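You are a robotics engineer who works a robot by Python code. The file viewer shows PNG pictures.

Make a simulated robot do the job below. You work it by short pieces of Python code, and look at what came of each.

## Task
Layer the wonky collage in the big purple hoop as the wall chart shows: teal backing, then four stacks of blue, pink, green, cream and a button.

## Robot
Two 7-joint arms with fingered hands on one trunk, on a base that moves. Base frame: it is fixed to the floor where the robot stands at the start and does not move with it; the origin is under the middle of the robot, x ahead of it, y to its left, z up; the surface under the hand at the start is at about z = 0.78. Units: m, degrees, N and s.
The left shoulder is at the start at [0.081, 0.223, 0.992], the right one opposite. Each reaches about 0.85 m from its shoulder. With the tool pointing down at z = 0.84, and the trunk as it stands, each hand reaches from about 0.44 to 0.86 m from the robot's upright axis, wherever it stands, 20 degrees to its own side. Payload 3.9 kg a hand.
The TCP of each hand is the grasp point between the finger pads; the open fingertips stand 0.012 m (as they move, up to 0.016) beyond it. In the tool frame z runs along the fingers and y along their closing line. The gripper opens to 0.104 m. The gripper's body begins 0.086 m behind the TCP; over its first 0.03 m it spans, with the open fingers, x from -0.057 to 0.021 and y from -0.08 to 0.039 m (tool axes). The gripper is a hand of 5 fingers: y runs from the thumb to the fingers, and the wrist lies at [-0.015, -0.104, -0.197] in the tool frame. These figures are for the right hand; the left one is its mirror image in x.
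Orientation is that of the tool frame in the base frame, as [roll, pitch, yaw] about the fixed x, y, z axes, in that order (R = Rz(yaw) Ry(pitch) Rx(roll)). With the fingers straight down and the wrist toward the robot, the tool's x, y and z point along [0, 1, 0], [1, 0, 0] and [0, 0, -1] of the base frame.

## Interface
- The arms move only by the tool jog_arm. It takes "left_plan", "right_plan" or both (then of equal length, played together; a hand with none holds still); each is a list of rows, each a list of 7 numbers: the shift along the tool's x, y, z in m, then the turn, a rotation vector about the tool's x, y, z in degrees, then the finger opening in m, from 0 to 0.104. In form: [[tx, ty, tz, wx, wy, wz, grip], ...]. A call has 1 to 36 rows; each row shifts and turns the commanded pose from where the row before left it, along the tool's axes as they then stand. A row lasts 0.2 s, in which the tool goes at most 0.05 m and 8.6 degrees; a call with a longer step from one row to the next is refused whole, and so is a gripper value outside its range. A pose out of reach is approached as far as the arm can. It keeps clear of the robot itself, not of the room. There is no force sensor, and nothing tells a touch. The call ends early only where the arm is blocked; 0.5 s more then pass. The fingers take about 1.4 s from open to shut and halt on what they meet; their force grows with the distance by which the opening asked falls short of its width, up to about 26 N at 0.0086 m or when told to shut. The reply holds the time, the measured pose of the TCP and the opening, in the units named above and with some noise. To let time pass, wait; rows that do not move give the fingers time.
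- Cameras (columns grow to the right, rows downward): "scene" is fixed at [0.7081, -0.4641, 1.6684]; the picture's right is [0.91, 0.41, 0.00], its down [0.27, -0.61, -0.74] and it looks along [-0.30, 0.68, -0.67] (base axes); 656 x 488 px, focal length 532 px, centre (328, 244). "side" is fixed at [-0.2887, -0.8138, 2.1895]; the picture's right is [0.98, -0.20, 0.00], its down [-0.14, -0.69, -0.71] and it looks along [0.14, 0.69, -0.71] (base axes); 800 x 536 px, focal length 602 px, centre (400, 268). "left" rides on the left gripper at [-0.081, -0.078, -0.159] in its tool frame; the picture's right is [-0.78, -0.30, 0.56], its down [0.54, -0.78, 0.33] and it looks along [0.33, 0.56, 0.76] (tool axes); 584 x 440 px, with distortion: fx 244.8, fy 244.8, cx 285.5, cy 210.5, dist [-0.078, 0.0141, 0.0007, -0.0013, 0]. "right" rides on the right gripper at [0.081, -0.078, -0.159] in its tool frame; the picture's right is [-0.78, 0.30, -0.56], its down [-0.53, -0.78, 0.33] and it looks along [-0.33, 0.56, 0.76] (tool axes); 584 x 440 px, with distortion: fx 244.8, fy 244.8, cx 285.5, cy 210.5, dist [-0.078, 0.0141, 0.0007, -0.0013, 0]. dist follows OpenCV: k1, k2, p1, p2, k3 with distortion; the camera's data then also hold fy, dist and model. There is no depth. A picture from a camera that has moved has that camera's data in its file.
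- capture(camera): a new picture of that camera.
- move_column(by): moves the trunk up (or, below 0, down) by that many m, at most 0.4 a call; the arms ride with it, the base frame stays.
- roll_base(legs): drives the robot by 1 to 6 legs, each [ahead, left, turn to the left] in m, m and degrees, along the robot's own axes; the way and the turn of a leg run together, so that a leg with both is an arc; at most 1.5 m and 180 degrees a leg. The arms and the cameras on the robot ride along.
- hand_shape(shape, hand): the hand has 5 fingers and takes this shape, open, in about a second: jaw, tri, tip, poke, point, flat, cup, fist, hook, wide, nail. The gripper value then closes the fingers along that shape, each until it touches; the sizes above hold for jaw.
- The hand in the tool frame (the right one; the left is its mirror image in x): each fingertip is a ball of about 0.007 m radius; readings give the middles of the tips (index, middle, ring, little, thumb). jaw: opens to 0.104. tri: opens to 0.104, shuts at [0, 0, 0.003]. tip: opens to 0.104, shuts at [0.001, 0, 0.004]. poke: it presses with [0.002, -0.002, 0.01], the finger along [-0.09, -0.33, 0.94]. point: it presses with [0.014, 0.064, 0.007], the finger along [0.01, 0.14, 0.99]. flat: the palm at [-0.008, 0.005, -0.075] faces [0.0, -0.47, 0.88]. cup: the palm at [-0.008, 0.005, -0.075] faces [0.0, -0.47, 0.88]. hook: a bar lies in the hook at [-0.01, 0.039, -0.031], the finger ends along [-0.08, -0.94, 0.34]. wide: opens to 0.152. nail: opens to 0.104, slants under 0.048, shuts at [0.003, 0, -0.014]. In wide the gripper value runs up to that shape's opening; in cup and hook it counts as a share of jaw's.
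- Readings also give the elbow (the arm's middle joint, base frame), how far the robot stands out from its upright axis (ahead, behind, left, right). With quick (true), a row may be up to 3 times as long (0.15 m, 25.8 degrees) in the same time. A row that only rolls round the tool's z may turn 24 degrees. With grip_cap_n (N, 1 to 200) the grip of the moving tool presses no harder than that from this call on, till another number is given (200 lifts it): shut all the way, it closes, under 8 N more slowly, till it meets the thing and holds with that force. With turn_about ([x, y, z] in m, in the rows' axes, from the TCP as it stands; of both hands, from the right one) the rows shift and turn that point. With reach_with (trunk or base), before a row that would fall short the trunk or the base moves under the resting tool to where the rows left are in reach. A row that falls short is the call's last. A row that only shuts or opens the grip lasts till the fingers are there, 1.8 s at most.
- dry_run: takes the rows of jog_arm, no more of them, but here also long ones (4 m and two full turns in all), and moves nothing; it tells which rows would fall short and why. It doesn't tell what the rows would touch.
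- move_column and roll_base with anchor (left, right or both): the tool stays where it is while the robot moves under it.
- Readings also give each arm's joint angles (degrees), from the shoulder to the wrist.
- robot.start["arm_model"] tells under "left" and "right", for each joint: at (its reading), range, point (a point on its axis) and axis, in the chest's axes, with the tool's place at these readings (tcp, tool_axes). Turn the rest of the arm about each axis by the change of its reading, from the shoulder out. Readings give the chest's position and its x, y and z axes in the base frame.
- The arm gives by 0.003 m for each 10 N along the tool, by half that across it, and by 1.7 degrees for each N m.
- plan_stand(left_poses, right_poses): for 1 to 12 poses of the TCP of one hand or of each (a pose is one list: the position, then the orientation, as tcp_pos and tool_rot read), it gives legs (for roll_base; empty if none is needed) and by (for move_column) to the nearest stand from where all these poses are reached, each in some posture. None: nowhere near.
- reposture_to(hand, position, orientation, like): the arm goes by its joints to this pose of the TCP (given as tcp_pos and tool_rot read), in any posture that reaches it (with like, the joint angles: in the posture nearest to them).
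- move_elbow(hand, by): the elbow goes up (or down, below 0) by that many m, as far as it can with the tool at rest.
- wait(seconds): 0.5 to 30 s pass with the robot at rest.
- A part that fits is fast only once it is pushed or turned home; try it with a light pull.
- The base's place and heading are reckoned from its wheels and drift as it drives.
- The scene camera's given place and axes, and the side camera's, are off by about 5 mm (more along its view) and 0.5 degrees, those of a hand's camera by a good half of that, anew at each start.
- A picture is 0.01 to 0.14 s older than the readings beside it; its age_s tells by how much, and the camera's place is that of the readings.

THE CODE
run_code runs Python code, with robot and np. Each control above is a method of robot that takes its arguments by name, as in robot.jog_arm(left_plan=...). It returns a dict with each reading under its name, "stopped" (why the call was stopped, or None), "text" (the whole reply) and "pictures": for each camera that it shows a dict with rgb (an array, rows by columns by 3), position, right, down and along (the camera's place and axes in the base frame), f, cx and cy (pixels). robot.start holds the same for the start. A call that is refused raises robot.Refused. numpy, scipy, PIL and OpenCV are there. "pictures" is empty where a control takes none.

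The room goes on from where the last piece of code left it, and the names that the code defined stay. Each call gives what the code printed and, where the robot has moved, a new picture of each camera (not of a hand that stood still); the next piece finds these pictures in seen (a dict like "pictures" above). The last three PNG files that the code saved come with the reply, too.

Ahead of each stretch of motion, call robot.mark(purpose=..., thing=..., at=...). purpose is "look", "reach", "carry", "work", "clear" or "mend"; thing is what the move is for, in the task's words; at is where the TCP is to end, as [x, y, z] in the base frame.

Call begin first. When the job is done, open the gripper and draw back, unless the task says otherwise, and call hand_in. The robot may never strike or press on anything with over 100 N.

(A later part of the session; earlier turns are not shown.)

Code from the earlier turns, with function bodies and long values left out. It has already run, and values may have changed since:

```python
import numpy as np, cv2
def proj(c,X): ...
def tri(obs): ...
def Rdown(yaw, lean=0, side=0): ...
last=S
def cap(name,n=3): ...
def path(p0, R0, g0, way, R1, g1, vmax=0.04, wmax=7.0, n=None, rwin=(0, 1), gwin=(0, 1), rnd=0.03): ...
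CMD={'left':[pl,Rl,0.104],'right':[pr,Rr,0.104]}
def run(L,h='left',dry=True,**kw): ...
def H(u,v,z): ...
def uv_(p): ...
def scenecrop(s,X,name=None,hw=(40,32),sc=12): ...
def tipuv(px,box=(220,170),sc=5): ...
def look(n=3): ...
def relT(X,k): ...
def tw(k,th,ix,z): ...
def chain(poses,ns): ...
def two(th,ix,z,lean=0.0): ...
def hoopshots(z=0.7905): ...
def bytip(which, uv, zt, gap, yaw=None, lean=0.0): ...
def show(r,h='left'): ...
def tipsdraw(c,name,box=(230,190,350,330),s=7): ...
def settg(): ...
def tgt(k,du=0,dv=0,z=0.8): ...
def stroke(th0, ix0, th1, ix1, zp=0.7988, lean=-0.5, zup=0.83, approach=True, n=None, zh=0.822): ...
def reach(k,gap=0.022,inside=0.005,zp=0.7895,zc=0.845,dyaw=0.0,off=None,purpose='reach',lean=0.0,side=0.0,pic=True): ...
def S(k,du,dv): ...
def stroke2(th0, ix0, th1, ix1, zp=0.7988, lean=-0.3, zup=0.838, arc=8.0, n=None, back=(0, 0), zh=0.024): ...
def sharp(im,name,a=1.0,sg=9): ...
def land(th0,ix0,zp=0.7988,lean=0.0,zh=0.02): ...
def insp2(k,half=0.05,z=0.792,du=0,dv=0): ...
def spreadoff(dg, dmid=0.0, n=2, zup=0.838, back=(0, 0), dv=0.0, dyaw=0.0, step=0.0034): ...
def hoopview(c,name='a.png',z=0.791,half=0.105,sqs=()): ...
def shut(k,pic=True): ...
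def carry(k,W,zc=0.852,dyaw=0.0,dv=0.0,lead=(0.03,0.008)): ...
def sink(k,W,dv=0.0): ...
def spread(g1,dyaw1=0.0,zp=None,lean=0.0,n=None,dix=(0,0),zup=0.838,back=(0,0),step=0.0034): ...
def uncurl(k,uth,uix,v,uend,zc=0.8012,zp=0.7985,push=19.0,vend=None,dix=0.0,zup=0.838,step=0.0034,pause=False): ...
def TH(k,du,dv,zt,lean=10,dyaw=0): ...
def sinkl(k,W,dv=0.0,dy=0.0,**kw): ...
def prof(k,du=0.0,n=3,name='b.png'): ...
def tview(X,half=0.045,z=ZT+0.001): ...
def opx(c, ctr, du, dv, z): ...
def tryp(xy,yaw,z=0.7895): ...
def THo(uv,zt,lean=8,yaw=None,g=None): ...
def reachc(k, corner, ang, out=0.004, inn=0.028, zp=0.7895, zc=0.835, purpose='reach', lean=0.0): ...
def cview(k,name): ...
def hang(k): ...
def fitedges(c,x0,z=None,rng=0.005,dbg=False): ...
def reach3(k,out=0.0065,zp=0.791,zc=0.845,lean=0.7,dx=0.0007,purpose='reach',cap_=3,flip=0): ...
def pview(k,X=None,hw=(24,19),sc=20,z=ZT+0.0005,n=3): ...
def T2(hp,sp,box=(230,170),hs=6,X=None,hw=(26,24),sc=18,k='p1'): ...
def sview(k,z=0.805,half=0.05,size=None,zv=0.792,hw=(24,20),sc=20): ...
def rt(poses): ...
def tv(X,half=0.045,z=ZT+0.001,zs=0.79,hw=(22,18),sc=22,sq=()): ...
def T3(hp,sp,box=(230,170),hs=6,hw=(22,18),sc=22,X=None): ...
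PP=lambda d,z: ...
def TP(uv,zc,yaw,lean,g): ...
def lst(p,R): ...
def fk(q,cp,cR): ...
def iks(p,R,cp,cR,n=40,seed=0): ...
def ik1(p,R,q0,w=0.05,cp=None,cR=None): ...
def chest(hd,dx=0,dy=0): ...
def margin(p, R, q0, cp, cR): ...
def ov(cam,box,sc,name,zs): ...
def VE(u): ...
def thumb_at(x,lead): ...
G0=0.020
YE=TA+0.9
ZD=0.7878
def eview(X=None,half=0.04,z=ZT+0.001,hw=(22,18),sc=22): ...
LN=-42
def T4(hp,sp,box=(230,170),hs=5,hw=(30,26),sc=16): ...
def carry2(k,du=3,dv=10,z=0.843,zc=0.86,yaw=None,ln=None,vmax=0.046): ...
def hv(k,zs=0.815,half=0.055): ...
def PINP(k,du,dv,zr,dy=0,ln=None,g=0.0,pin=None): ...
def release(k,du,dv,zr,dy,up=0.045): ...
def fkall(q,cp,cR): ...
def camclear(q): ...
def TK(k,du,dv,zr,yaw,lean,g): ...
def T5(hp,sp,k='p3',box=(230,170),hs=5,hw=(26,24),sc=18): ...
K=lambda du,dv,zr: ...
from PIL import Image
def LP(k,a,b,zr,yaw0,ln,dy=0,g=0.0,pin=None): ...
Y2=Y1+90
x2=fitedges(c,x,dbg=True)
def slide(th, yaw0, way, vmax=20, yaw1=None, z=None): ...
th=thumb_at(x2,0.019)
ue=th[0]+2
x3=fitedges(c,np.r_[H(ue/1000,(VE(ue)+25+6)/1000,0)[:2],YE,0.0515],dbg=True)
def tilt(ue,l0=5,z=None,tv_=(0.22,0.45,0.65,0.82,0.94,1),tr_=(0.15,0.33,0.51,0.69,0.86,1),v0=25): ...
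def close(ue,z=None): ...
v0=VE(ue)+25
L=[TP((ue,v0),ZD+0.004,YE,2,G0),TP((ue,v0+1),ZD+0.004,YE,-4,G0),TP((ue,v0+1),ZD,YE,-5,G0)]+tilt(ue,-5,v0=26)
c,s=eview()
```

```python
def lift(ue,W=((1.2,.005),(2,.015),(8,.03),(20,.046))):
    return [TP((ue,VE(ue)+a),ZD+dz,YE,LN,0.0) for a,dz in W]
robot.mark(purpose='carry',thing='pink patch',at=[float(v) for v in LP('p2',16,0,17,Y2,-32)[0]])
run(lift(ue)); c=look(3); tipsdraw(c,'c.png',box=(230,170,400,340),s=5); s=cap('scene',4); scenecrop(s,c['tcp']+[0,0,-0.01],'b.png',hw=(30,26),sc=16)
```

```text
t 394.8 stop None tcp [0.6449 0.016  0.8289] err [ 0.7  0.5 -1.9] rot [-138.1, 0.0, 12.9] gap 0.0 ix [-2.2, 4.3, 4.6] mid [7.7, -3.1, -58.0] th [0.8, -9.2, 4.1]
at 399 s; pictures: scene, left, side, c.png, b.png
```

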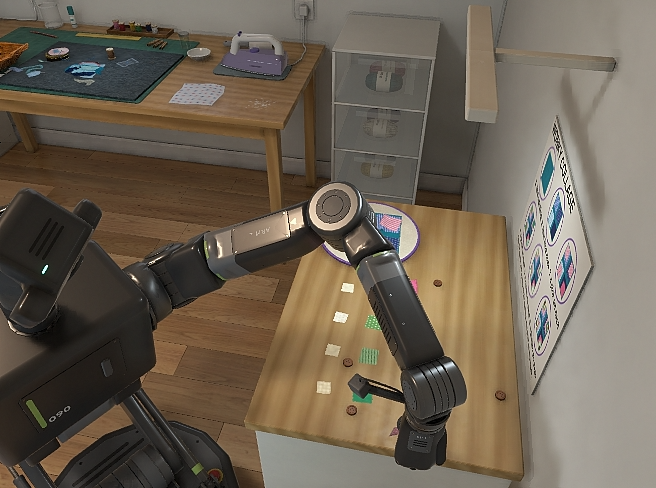

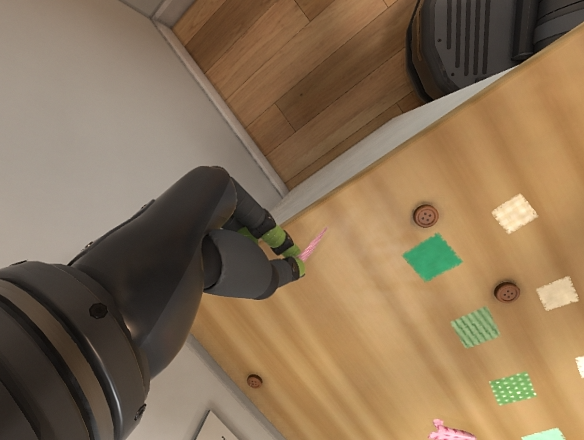

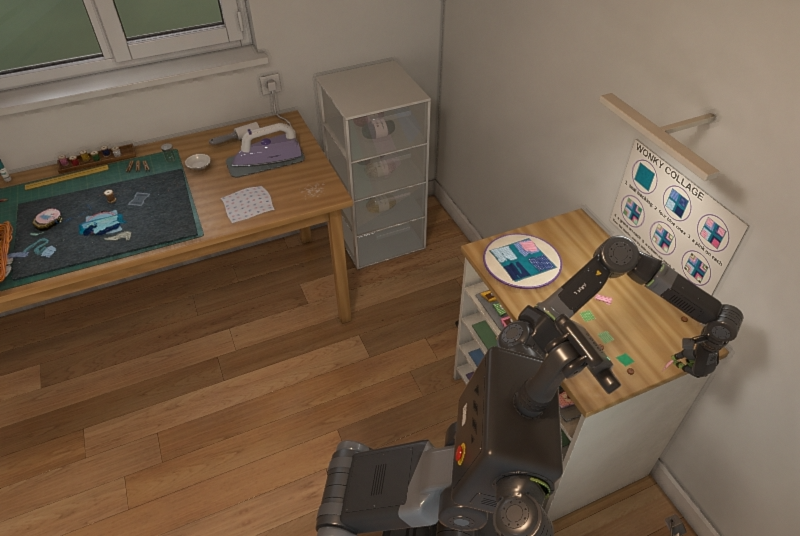

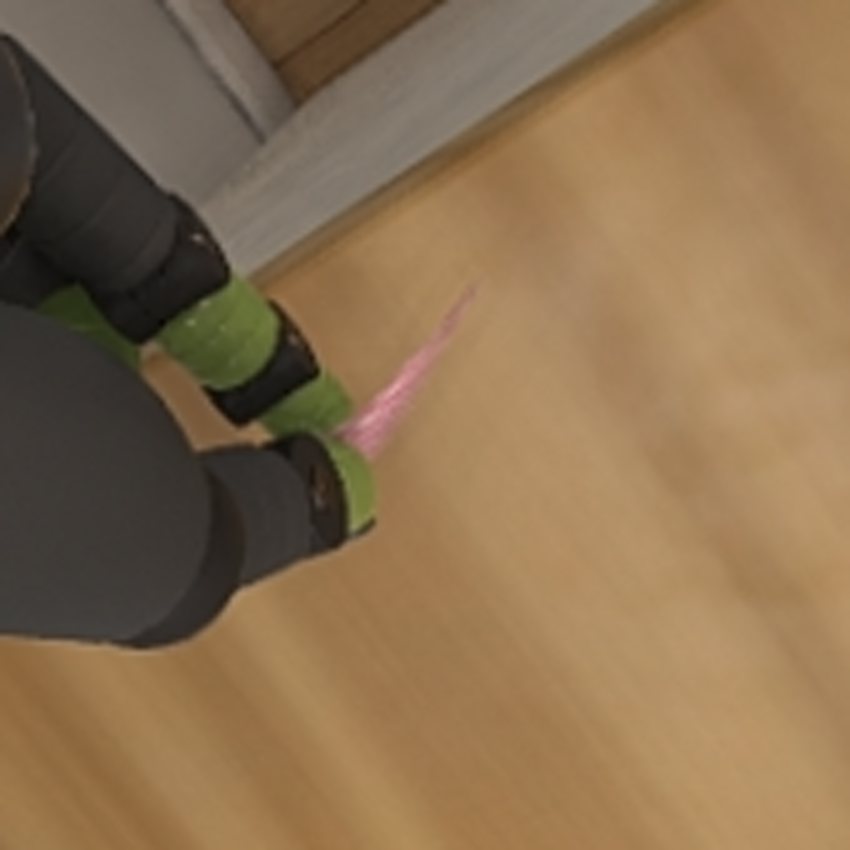

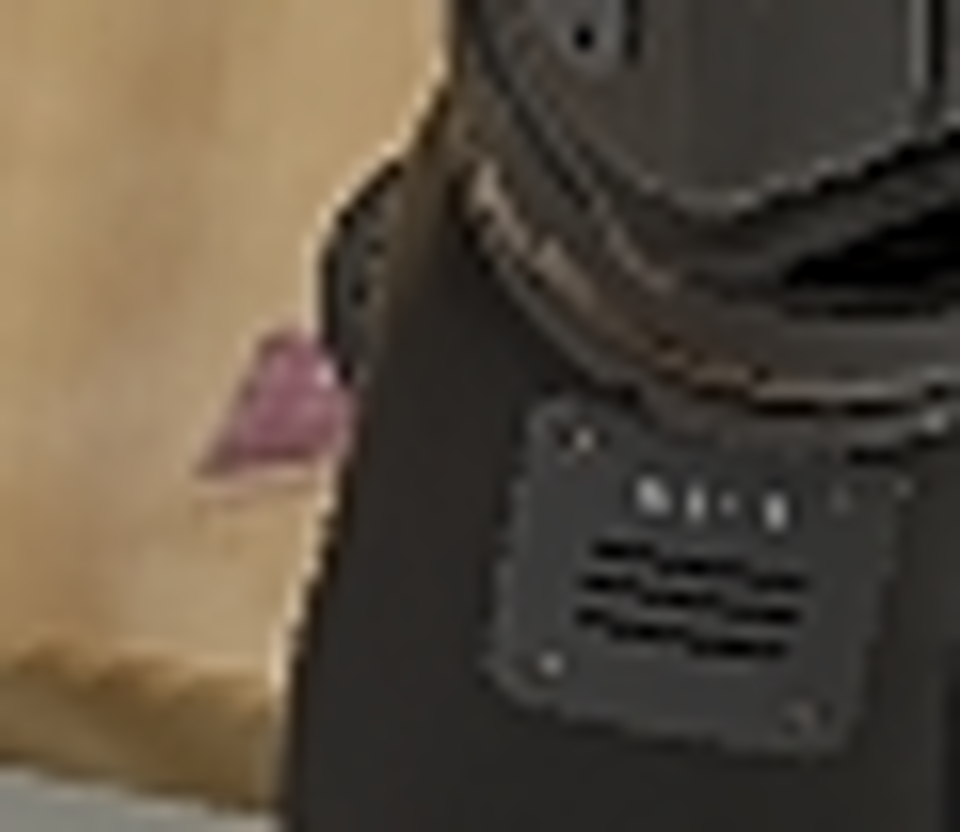

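```python
T_=np.array(last['left_fingertips']); PIN=(T_[0]+T_[4])/2; print(PIN)
def carry3(k,a,b,zr,yaw0,ln,dy=0,zc=0.862,vmax=0.046,extra=[],go=True):
    p,R,g=CMD['left']; e,R1,_=LP(k,a,b,zr,yaw0,ln,dy); d=e[:2]-p[:2]; d/=np.linalg.norm(d)
    L=path(p,R,g,[np.r_[p[:2]+0.04*d,zc],np.r_[e[:2]-0.03*d,zc],e],R1,g,rwin=(0.05,0.85),vmax=vmax)
    print(len(L),rt(L+extra))
    if go: return run(L)
W=[(-21,45,14),(-21,41.5,18),(-14,39,16),(-5,34,13),(4,27.5,10),(11,21,8),(15,18,6)]
carry3('p2',-18,0,56,Y2,-35,10,extra=[LP('p2',a,0,z,Y2,-35,dy) for a,z,dy in W],go=False)
```

```text
[-0.0007  -0.00245  0.00435]
25 OK
at 404 s; pictures: scene, side
```

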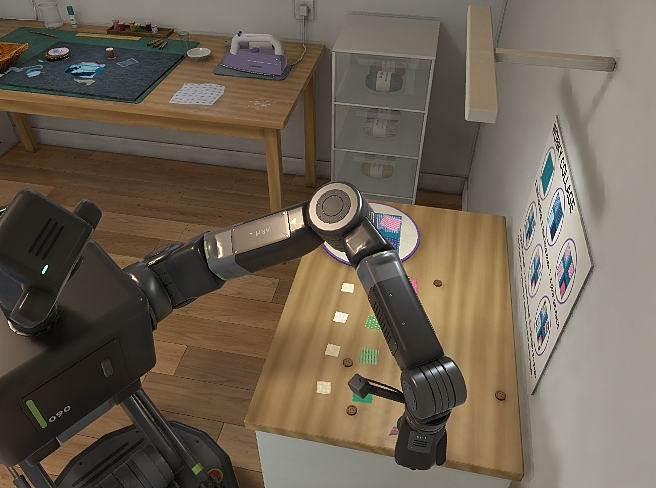

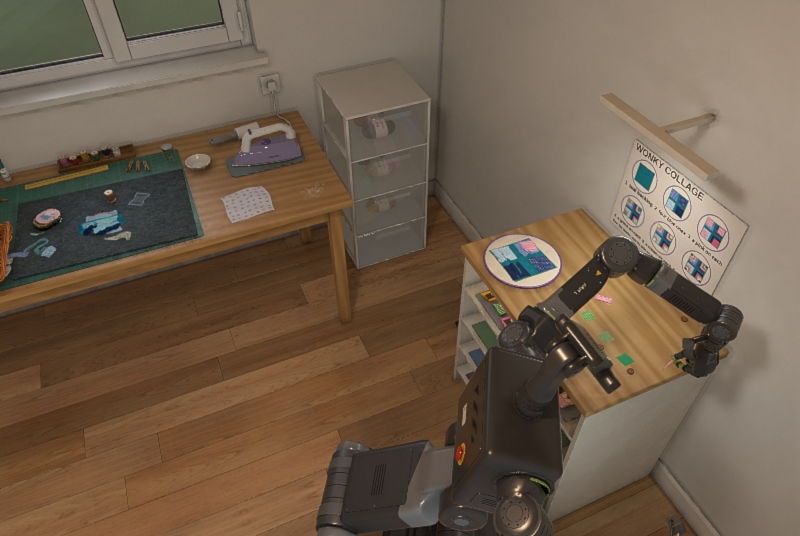

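```python
carry3('p2',-18,0,56,Y2,-35,10); c,s=hv('p2'); Xc=tgt('p2',0,0,0.815)
```

```text
25 OK
t 415.0 stop None tcp [0.3113 0.5611 0.8478] err [-2.   1.5 -1.4] rot [-145.4, 0.0, 112.7] gap 0.0 ix [-2.2, 4.3, 4.6] mid [8.1, -2.5, -59.1] th [1.6, -9.0, 3.9]
tcp rel [-14.8   2.8  57.6] [-56.8, 62.9, 107.1, 57.3, 63.0, -110.9, -24.9]
at 417 s; pictures: scene, left, side, a.png, b.png, c.png
```

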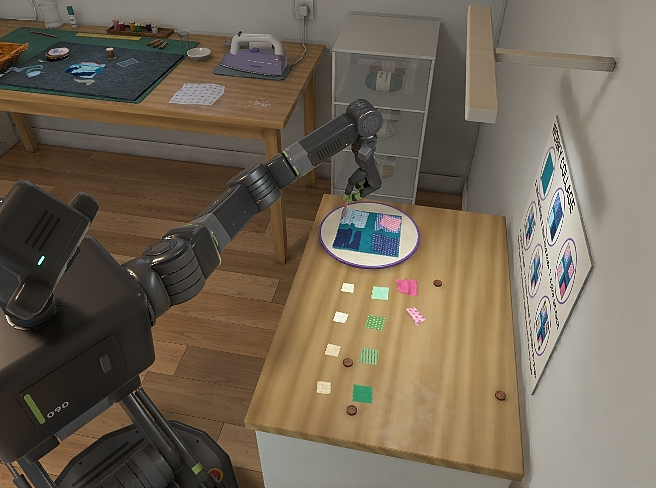

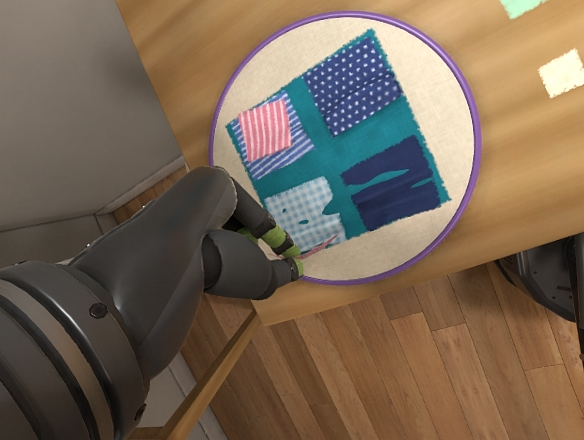

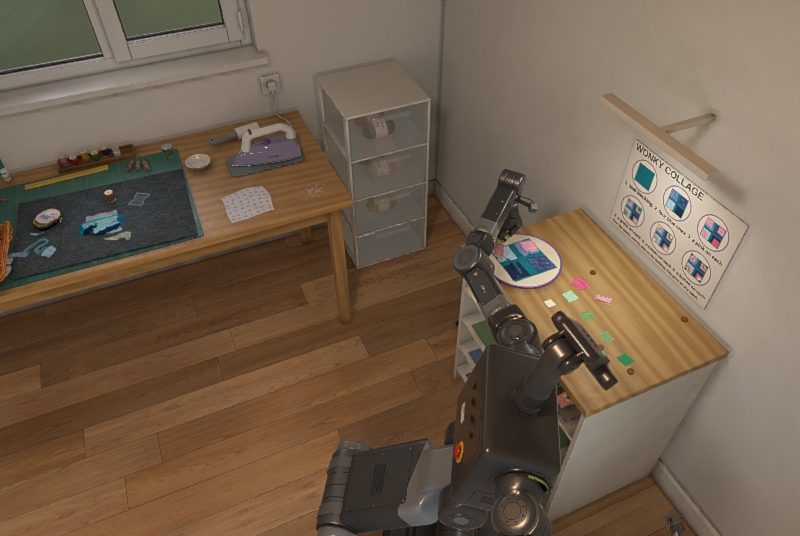

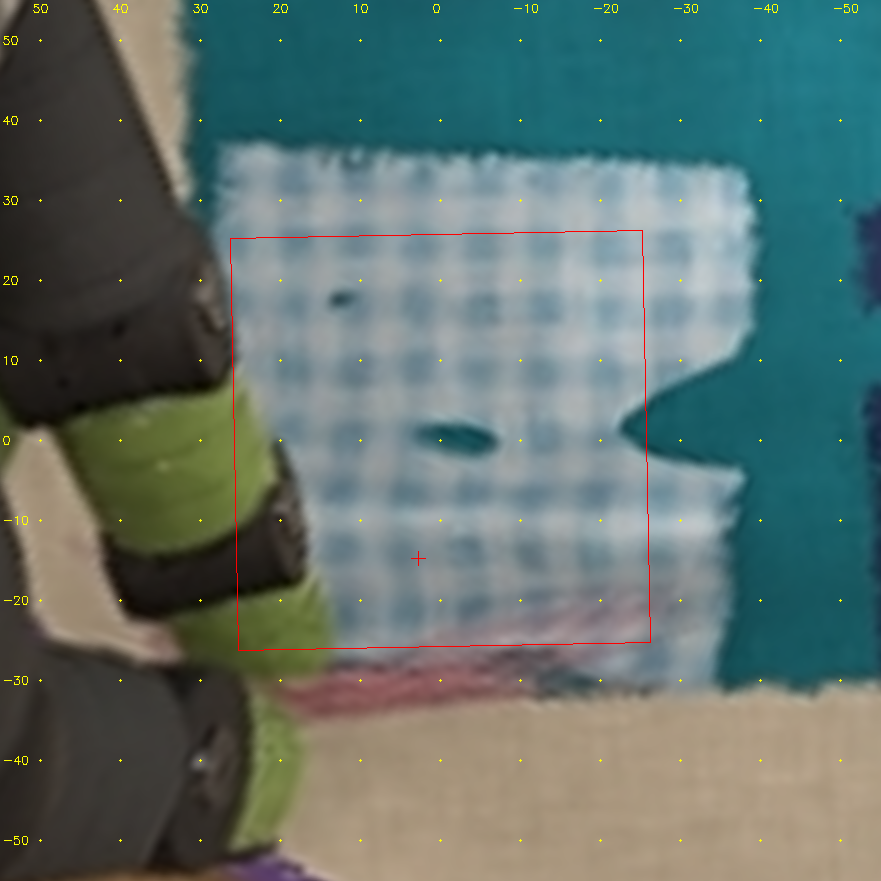

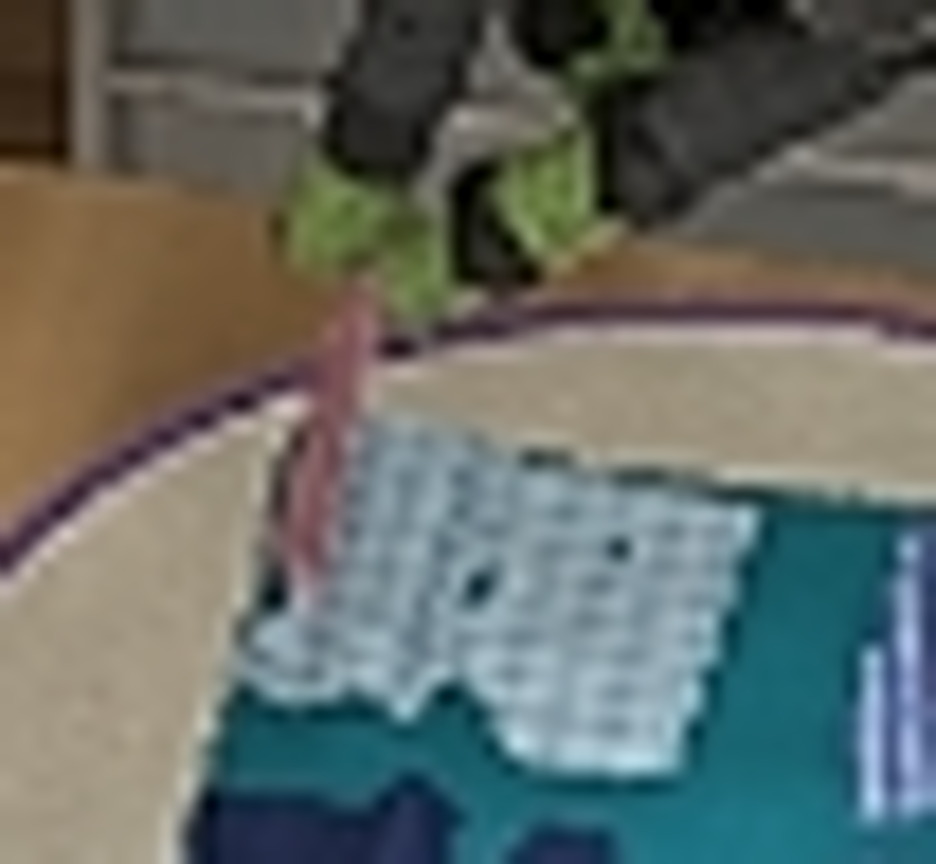

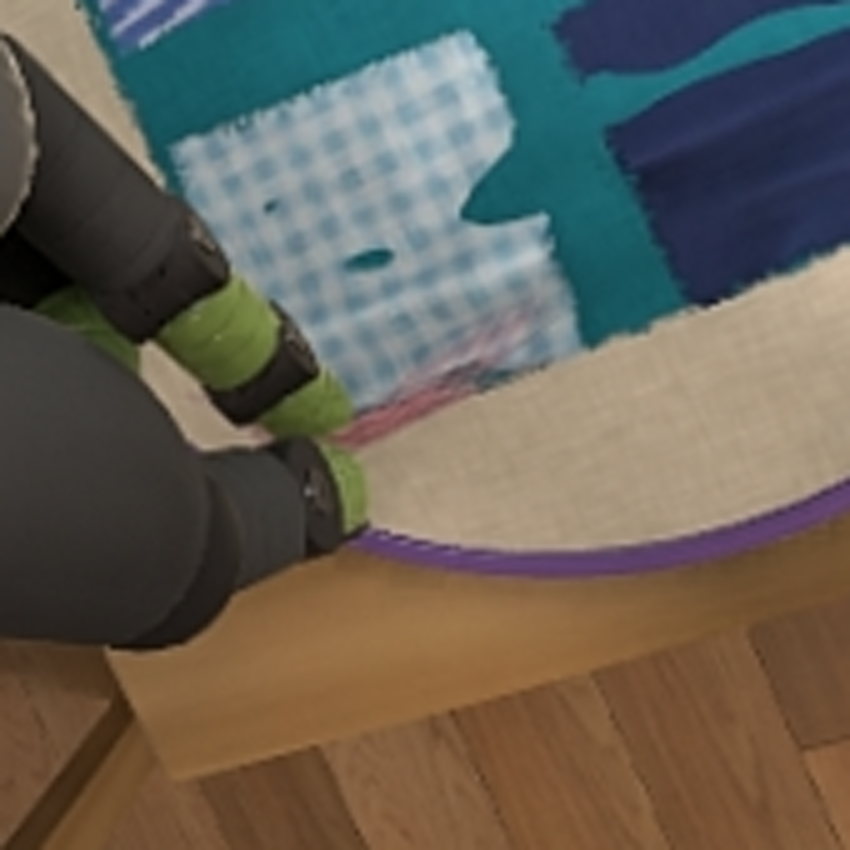

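```python
c,s=hv('p2')
sd=cap('side',4); uv=proj(sd,c['tcp']).round().astype(int); print(uv)
Image.fromarray(cv2.resize(sd['rgb'][uv[1]-18:uv[1]+30,uv[0]-28:uv[0]+24],None,fx=18,fy=18,interpolation=cv2.INTER_CUBIC)).save('a.png')
print(last['left_fingertips'])
```

```text
tcp rel [-14.9   2.8  57.6] [-56.8, 62.9, 107.1, 57.3, 63.0, -110.9, -24.9]
[497 240]
[[-0.0022, 0.0043, 0.0046], [0.0081, -0.0025, -0.0591], [0.0256, -0.0043, -0.0656], [0.0365, -0.0051, -0.0701], [0.0016, -0.009, 0.0039]]
at 417 s; pictures: b.png, c.png, a.png
```

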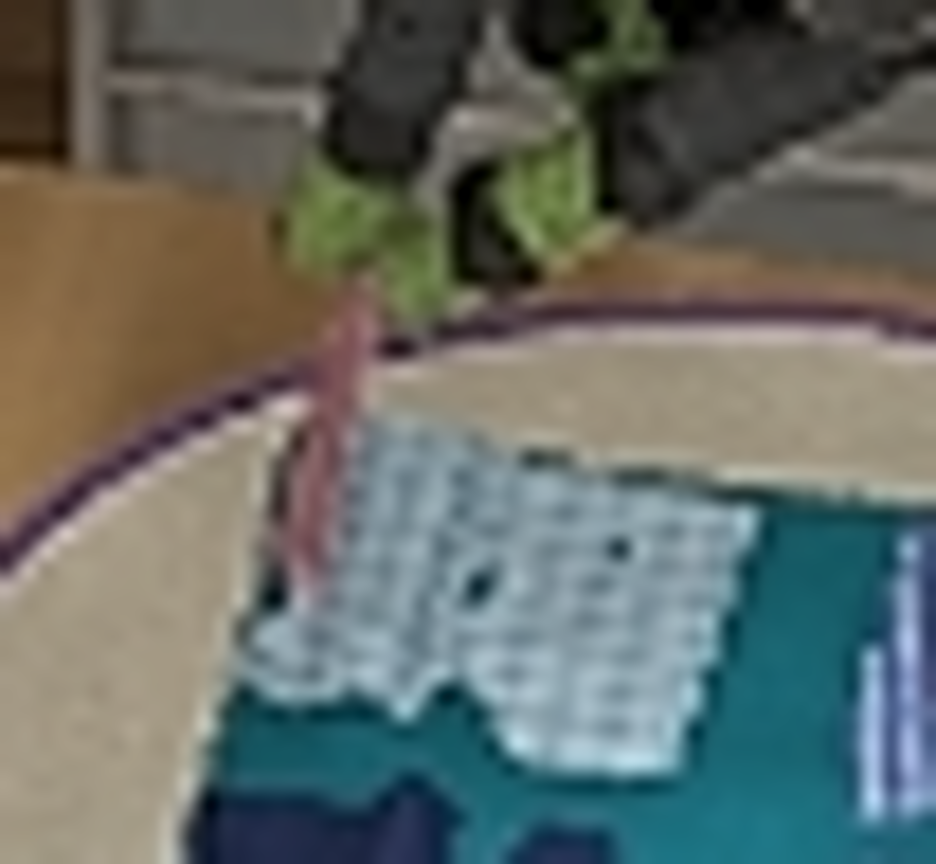

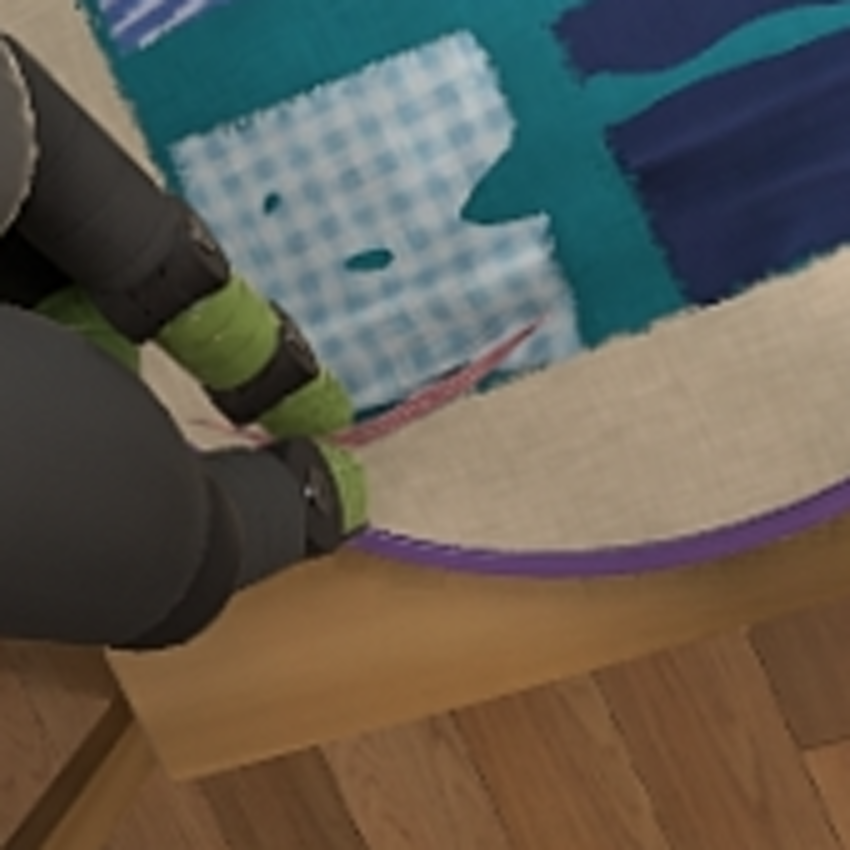

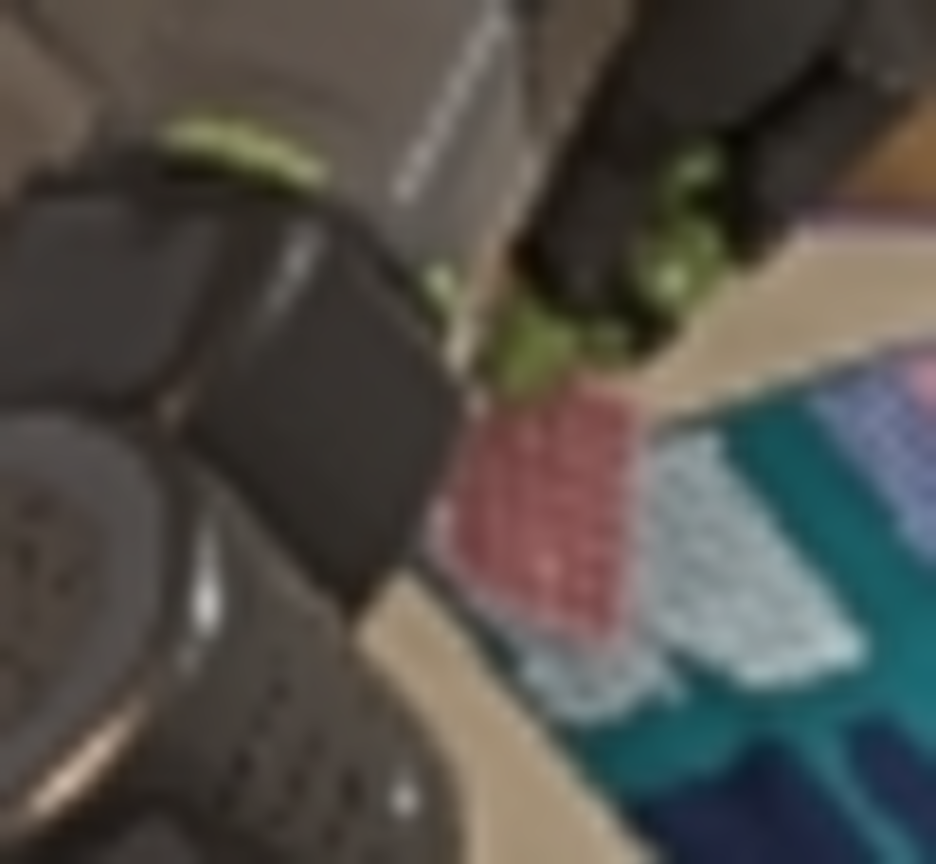

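```python
print(T5((548,317),(310,605),'p2'))
def suv(p): return np.array([uv[0]-28+(p[0]+0.5)/18-0.5,uv[1]-18+(p[1]+0.5)/18-0.5])
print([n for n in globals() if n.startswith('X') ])
# offset of side camera from the thumb tip
thw=c['tcp']+c['R']@c['tips'][4]; off=suv((525,350))-proj(sd,thw); print('off',off)
P,e=tri([(c,tipuv((548,317),(230,170),5)),(sd,suv((618,645))-off)]); print(relT(P,'p2'),e)
P,e=tri([(c,tipuv((335,440),(230,170),5)),(sd,suv((440,545))-off)]); print(relT(P,'p2'),e)
P,e=tri([(c,tipuv((385,425),(230,170),5)),(sd,suv((440,545))-off)]); print(relT(P,'p2'),e)
P,e=tri([(c,tipuv((470,385),(230,170),5)),(sd,suv((640,395))-off)]); print(relT(P,'p2'),e)
print('pinch',relT(c['tcp']+c['R']@PIN,'p2'))
```

```text
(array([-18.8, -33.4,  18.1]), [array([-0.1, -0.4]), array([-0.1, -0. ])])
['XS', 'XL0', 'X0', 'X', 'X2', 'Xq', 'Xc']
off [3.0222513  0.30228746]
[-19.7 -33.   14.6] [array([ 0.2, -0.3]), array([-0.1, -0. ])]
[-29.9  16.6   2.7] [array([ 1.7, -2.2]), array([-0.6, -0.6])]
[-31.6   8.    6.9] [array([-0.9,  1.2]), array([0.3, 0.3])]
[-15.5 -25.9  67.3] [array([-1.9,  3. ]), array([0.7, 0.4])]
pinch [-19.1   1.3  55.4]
at 417 s; pictures: none, as the robot has not moved
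```

```python
def LP(k,a,b,zr,yaw0,ln,dy=0,g=0.0,pin=None,side=0):
    y=np.radians(yaw0); d=np.array([np.sin(y),-np.cos(y),0]); x=np.array([np.cos(y),np.sin(y),0])
    R=Rdown(yaw0+dy,ln,side); pin=PIN if pin is None else pin
    return np.array(tgt(k,0,0,0.791+zr/1000))+d*a/1000+x*b/1000-R@pin,R,g
W=[(-19,-0.5,55,5,5),(-20,-1,53,0,10),(-20,-1,51,-2,12)]
run([LP('p2',a,b,z,Y2,-35,dy,side=sd_) for a,b,z,dy,sd_ in W])
def hv3(k):
    global c,s,sd,uvs,Xc
    c,s=hv(k); Xc=tgt(k,0,0,0.815)
    sd=cap('side',4); uvs=proj(sd,c['tcp']).round().astype(int)
    a=cv2.resize(sd['rgb'][uvs[1]-12:uvs[1]+26,uvs[0]-18:uvs[0]+20],None,fx=22,fy=22,interpolation=cv2.INTER_CUBIC)
    b=np.array(Image.open('b.png'))[:836]
    Image.fromarray(np.hstack([b,a])).save('b.png')
    for n in ('a.png','b.png','c.png'): Image.open(n).copy().save(n)
    print('pinch',relT(c['tcp']+c['R']@PIN,k))
hv3('p2')
```

```text
Traceback (most recent call last):
  File "code209", line 6, in <module>
    run([LP('p2',a,b,z,Y2,-35,dy,side=sd_) for a,b,z,dy,sd_ in W])
    ~~~^^^^^^^^^^^^^^^^^^^^^^^^^^^^^^^^^^^^^^^^^^^^^^^^^^^^^^^^^^^
  File "code11", line 11, in run
    r=note(robot.jog_arm(**{h+'_plan':rows},**kw)); CMD[h]=[np.array(L[-1][0],float),L[-1][1],L[-1][2]]
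           ~~~~~~~~~~~~~^^^^^^^^^^^^^^^^^^^^^^^^^
Refused: row 1 steps farther than a row can; nothing moved
at 417 s; pictures: scene, side
```

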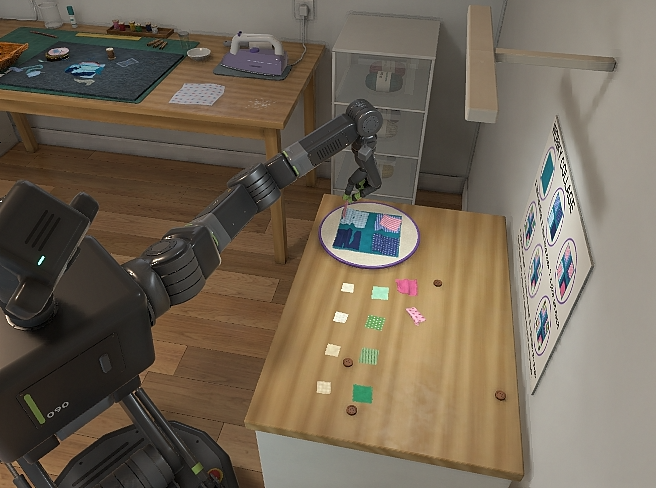

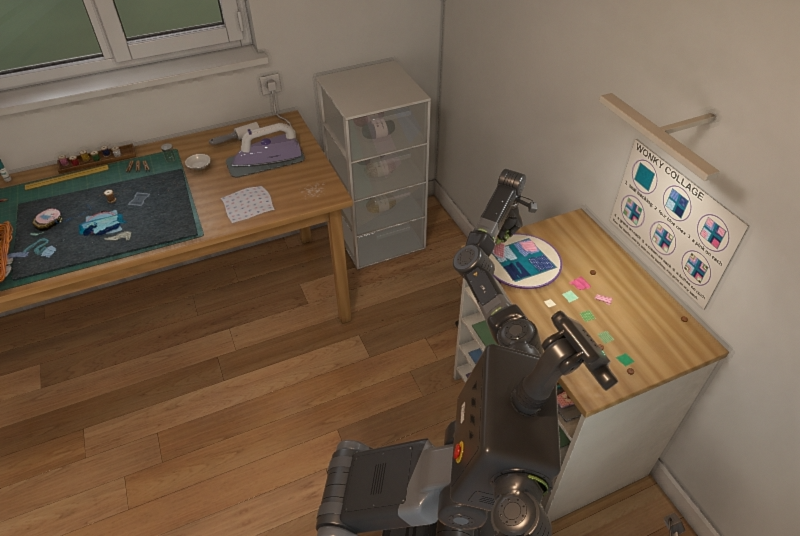

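```python
def hv3(k):
    global c,s,sd,uvs,Xc
    c,s=hv(k); Xc=tgt(k,0,0,0.815)
    sd=cap('side',4); uvs=proj(sd,c['tcp']).round().astype(int)
    a=cv2.resize(sd['rgb'][uvs[1]-12:uvs[1]+26,uvs[0]-18:uvs[0]+20],None,fx=22,fy=22,interpolation=cv2.INTER_CUBIC)
    b=np.array(Image.open('b.png'))[:836]
    Image.fromarray(np.hstack([b,a])).save('b.png')
    print('pinch',relT(c['tcp']+c['R']@PIN,k))
run(chain([LP('p2',-20,-1,51,Y2,-35,-2,side=12)],[4])); hv3('p2')
```

```text
t 418.4 stop None tcp [0.3115 0.5567 0.8434] err [-0.7  0.2 -0.8] rot [-144.7, -9.8, 93.9] gap 0.0 ix [-2.2, 4.3, 4.6] mid [8.1, -2.5, -59.1] th [1.6, -9.0, 3.9]
tcp rel [-16.5  -0.7  52.6] [-56.4, 57.1, 101.8, 73.8, 62.4, -107.1, -34.5]
pinch [-21.   -0.4  50.4]
at 419 s; pictures: scene, left, side, a.png, c.png, b.png
```

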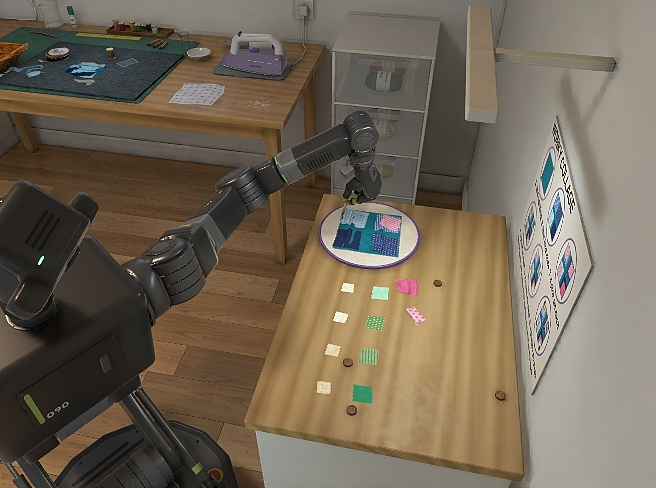

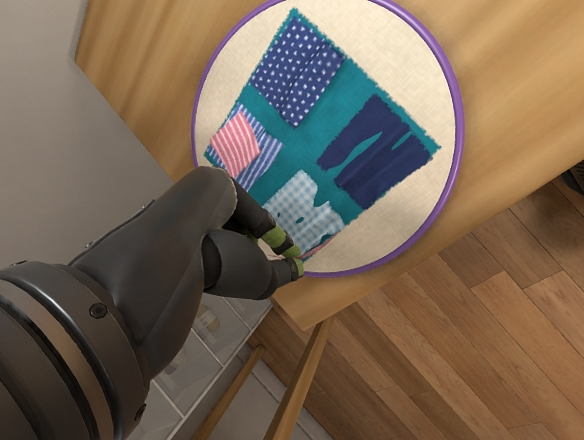

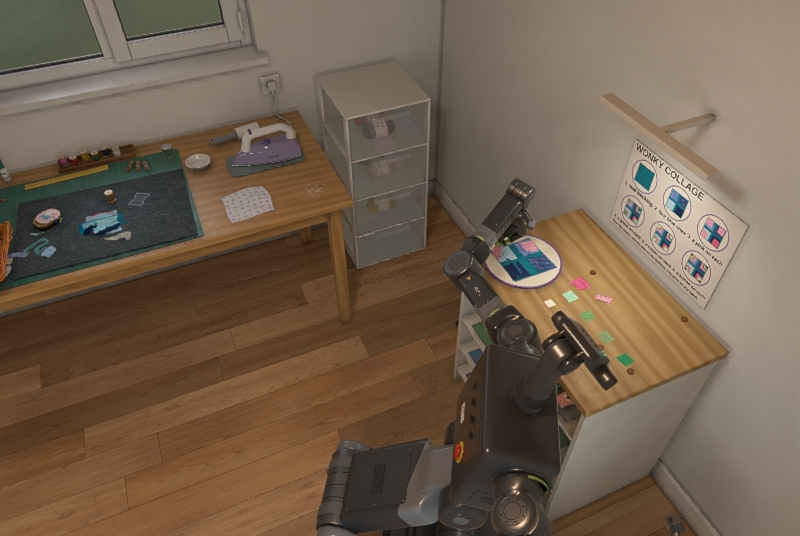

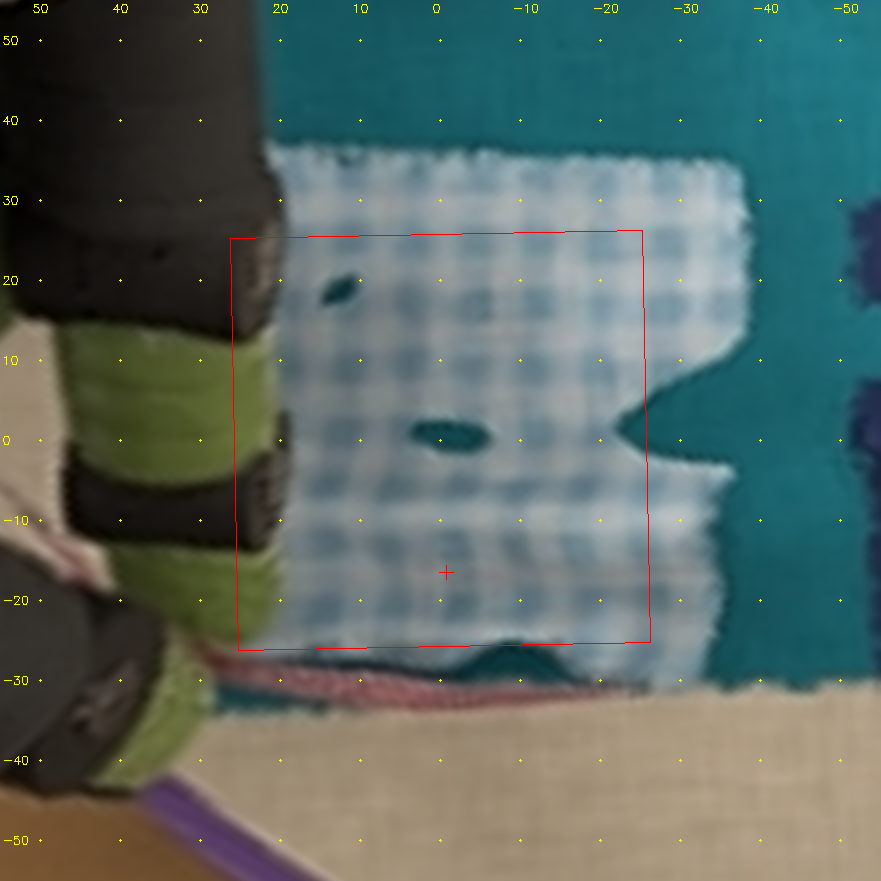

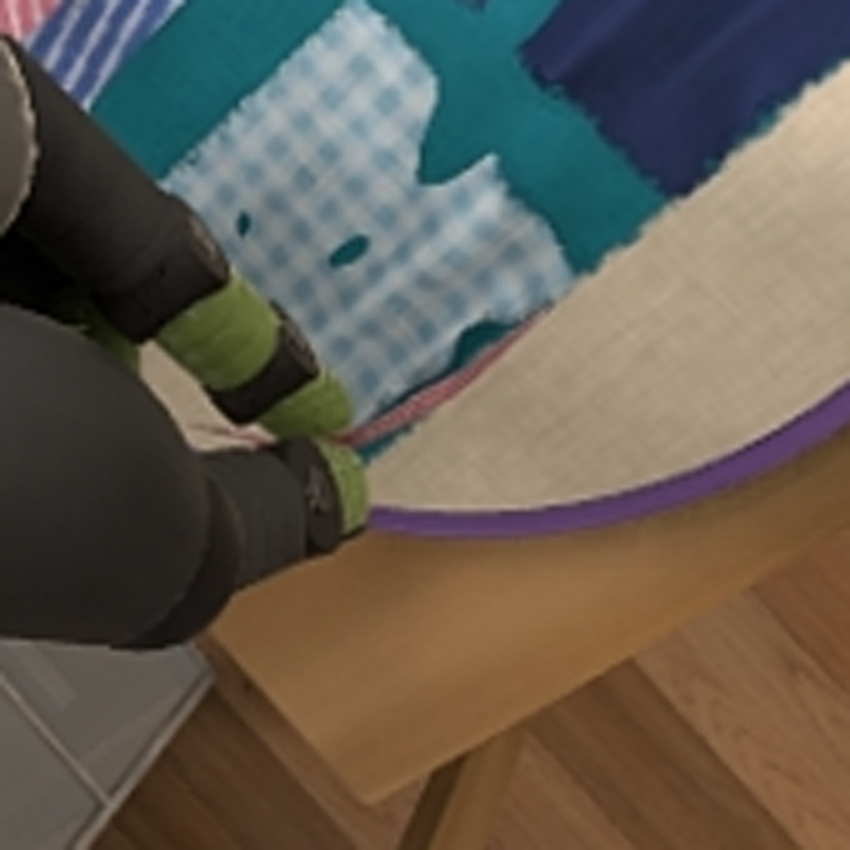

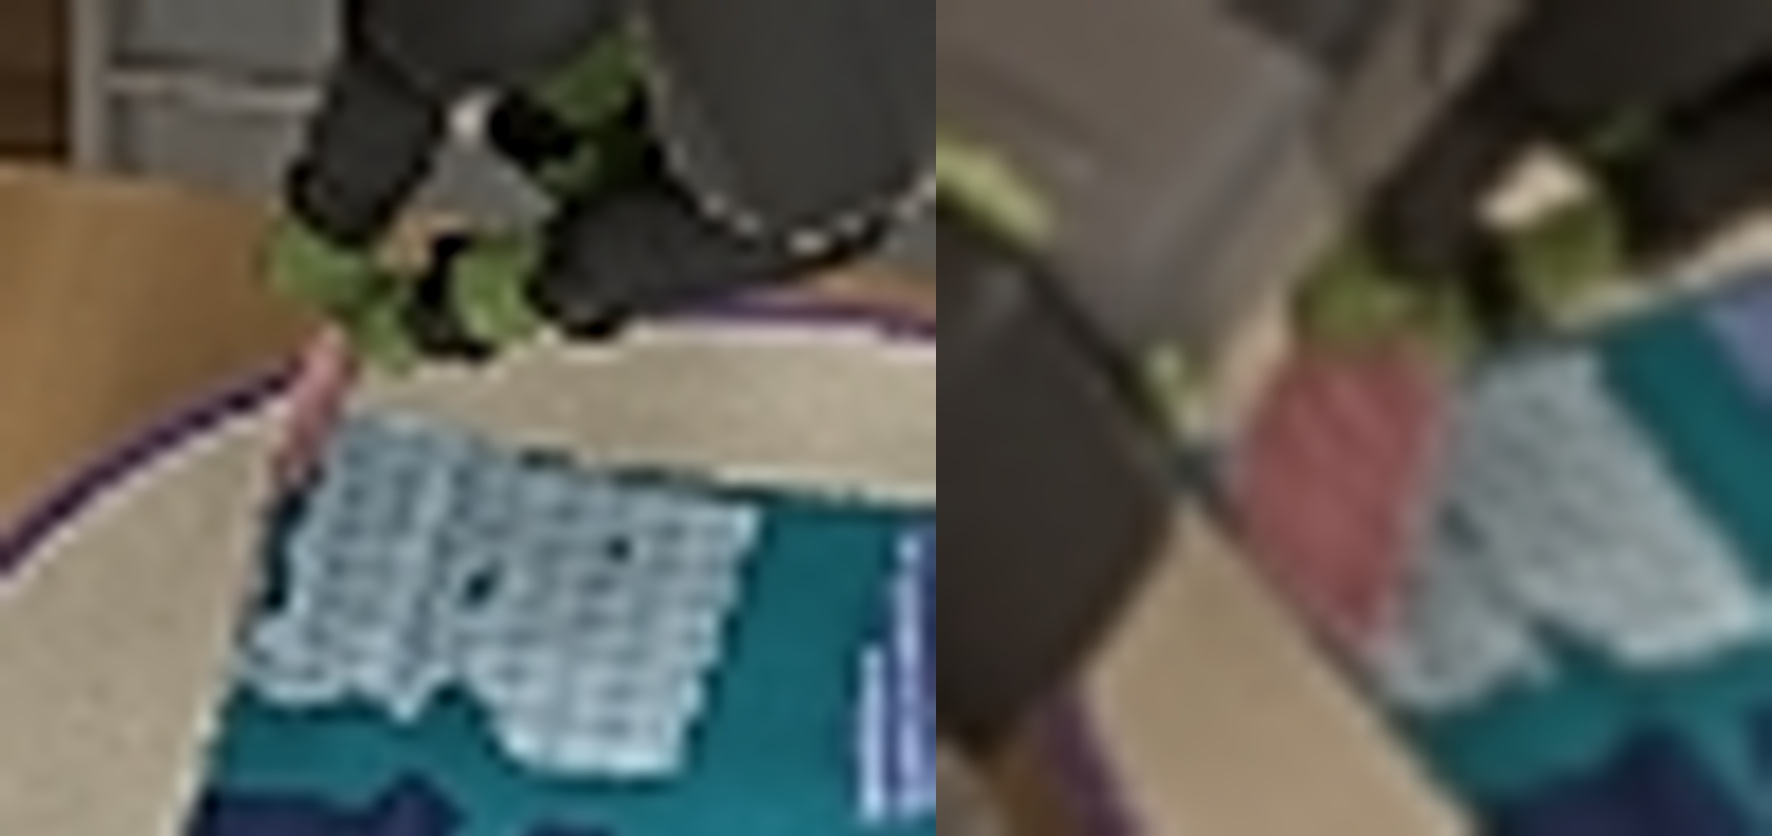

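```python
W=[(-15.5,51),(-14,47.5),(-8,44),(0,39),(8,32),(13.5,24.5),(16.5,18.5)]
run([LP('p2',a,-1,z,Y2,-35,-1,side=12) for a,z in W]); hv3('p2')
```

```text
t 420.9 stop None tcp [0.3476 0.5634 0.811 ] err [-0.2 -1.2 -0.7] rot [-144.3, -9.5, 94.8] gap 0.0 ix [-2.2, 4.3, 4.6] mid [8.1, -2.5, -59.1] th [1.6, -9.0, 3.9]
tcp rel [20.1 -2.  20. ] [-51.4, 61.5, 94.2, 67.8, 60.7, -102.8, -33.1]
pinch [15.6 -1.8 17.8]
at 421 s; pictures: scene, left, side, a.png, c.png, b.png
```

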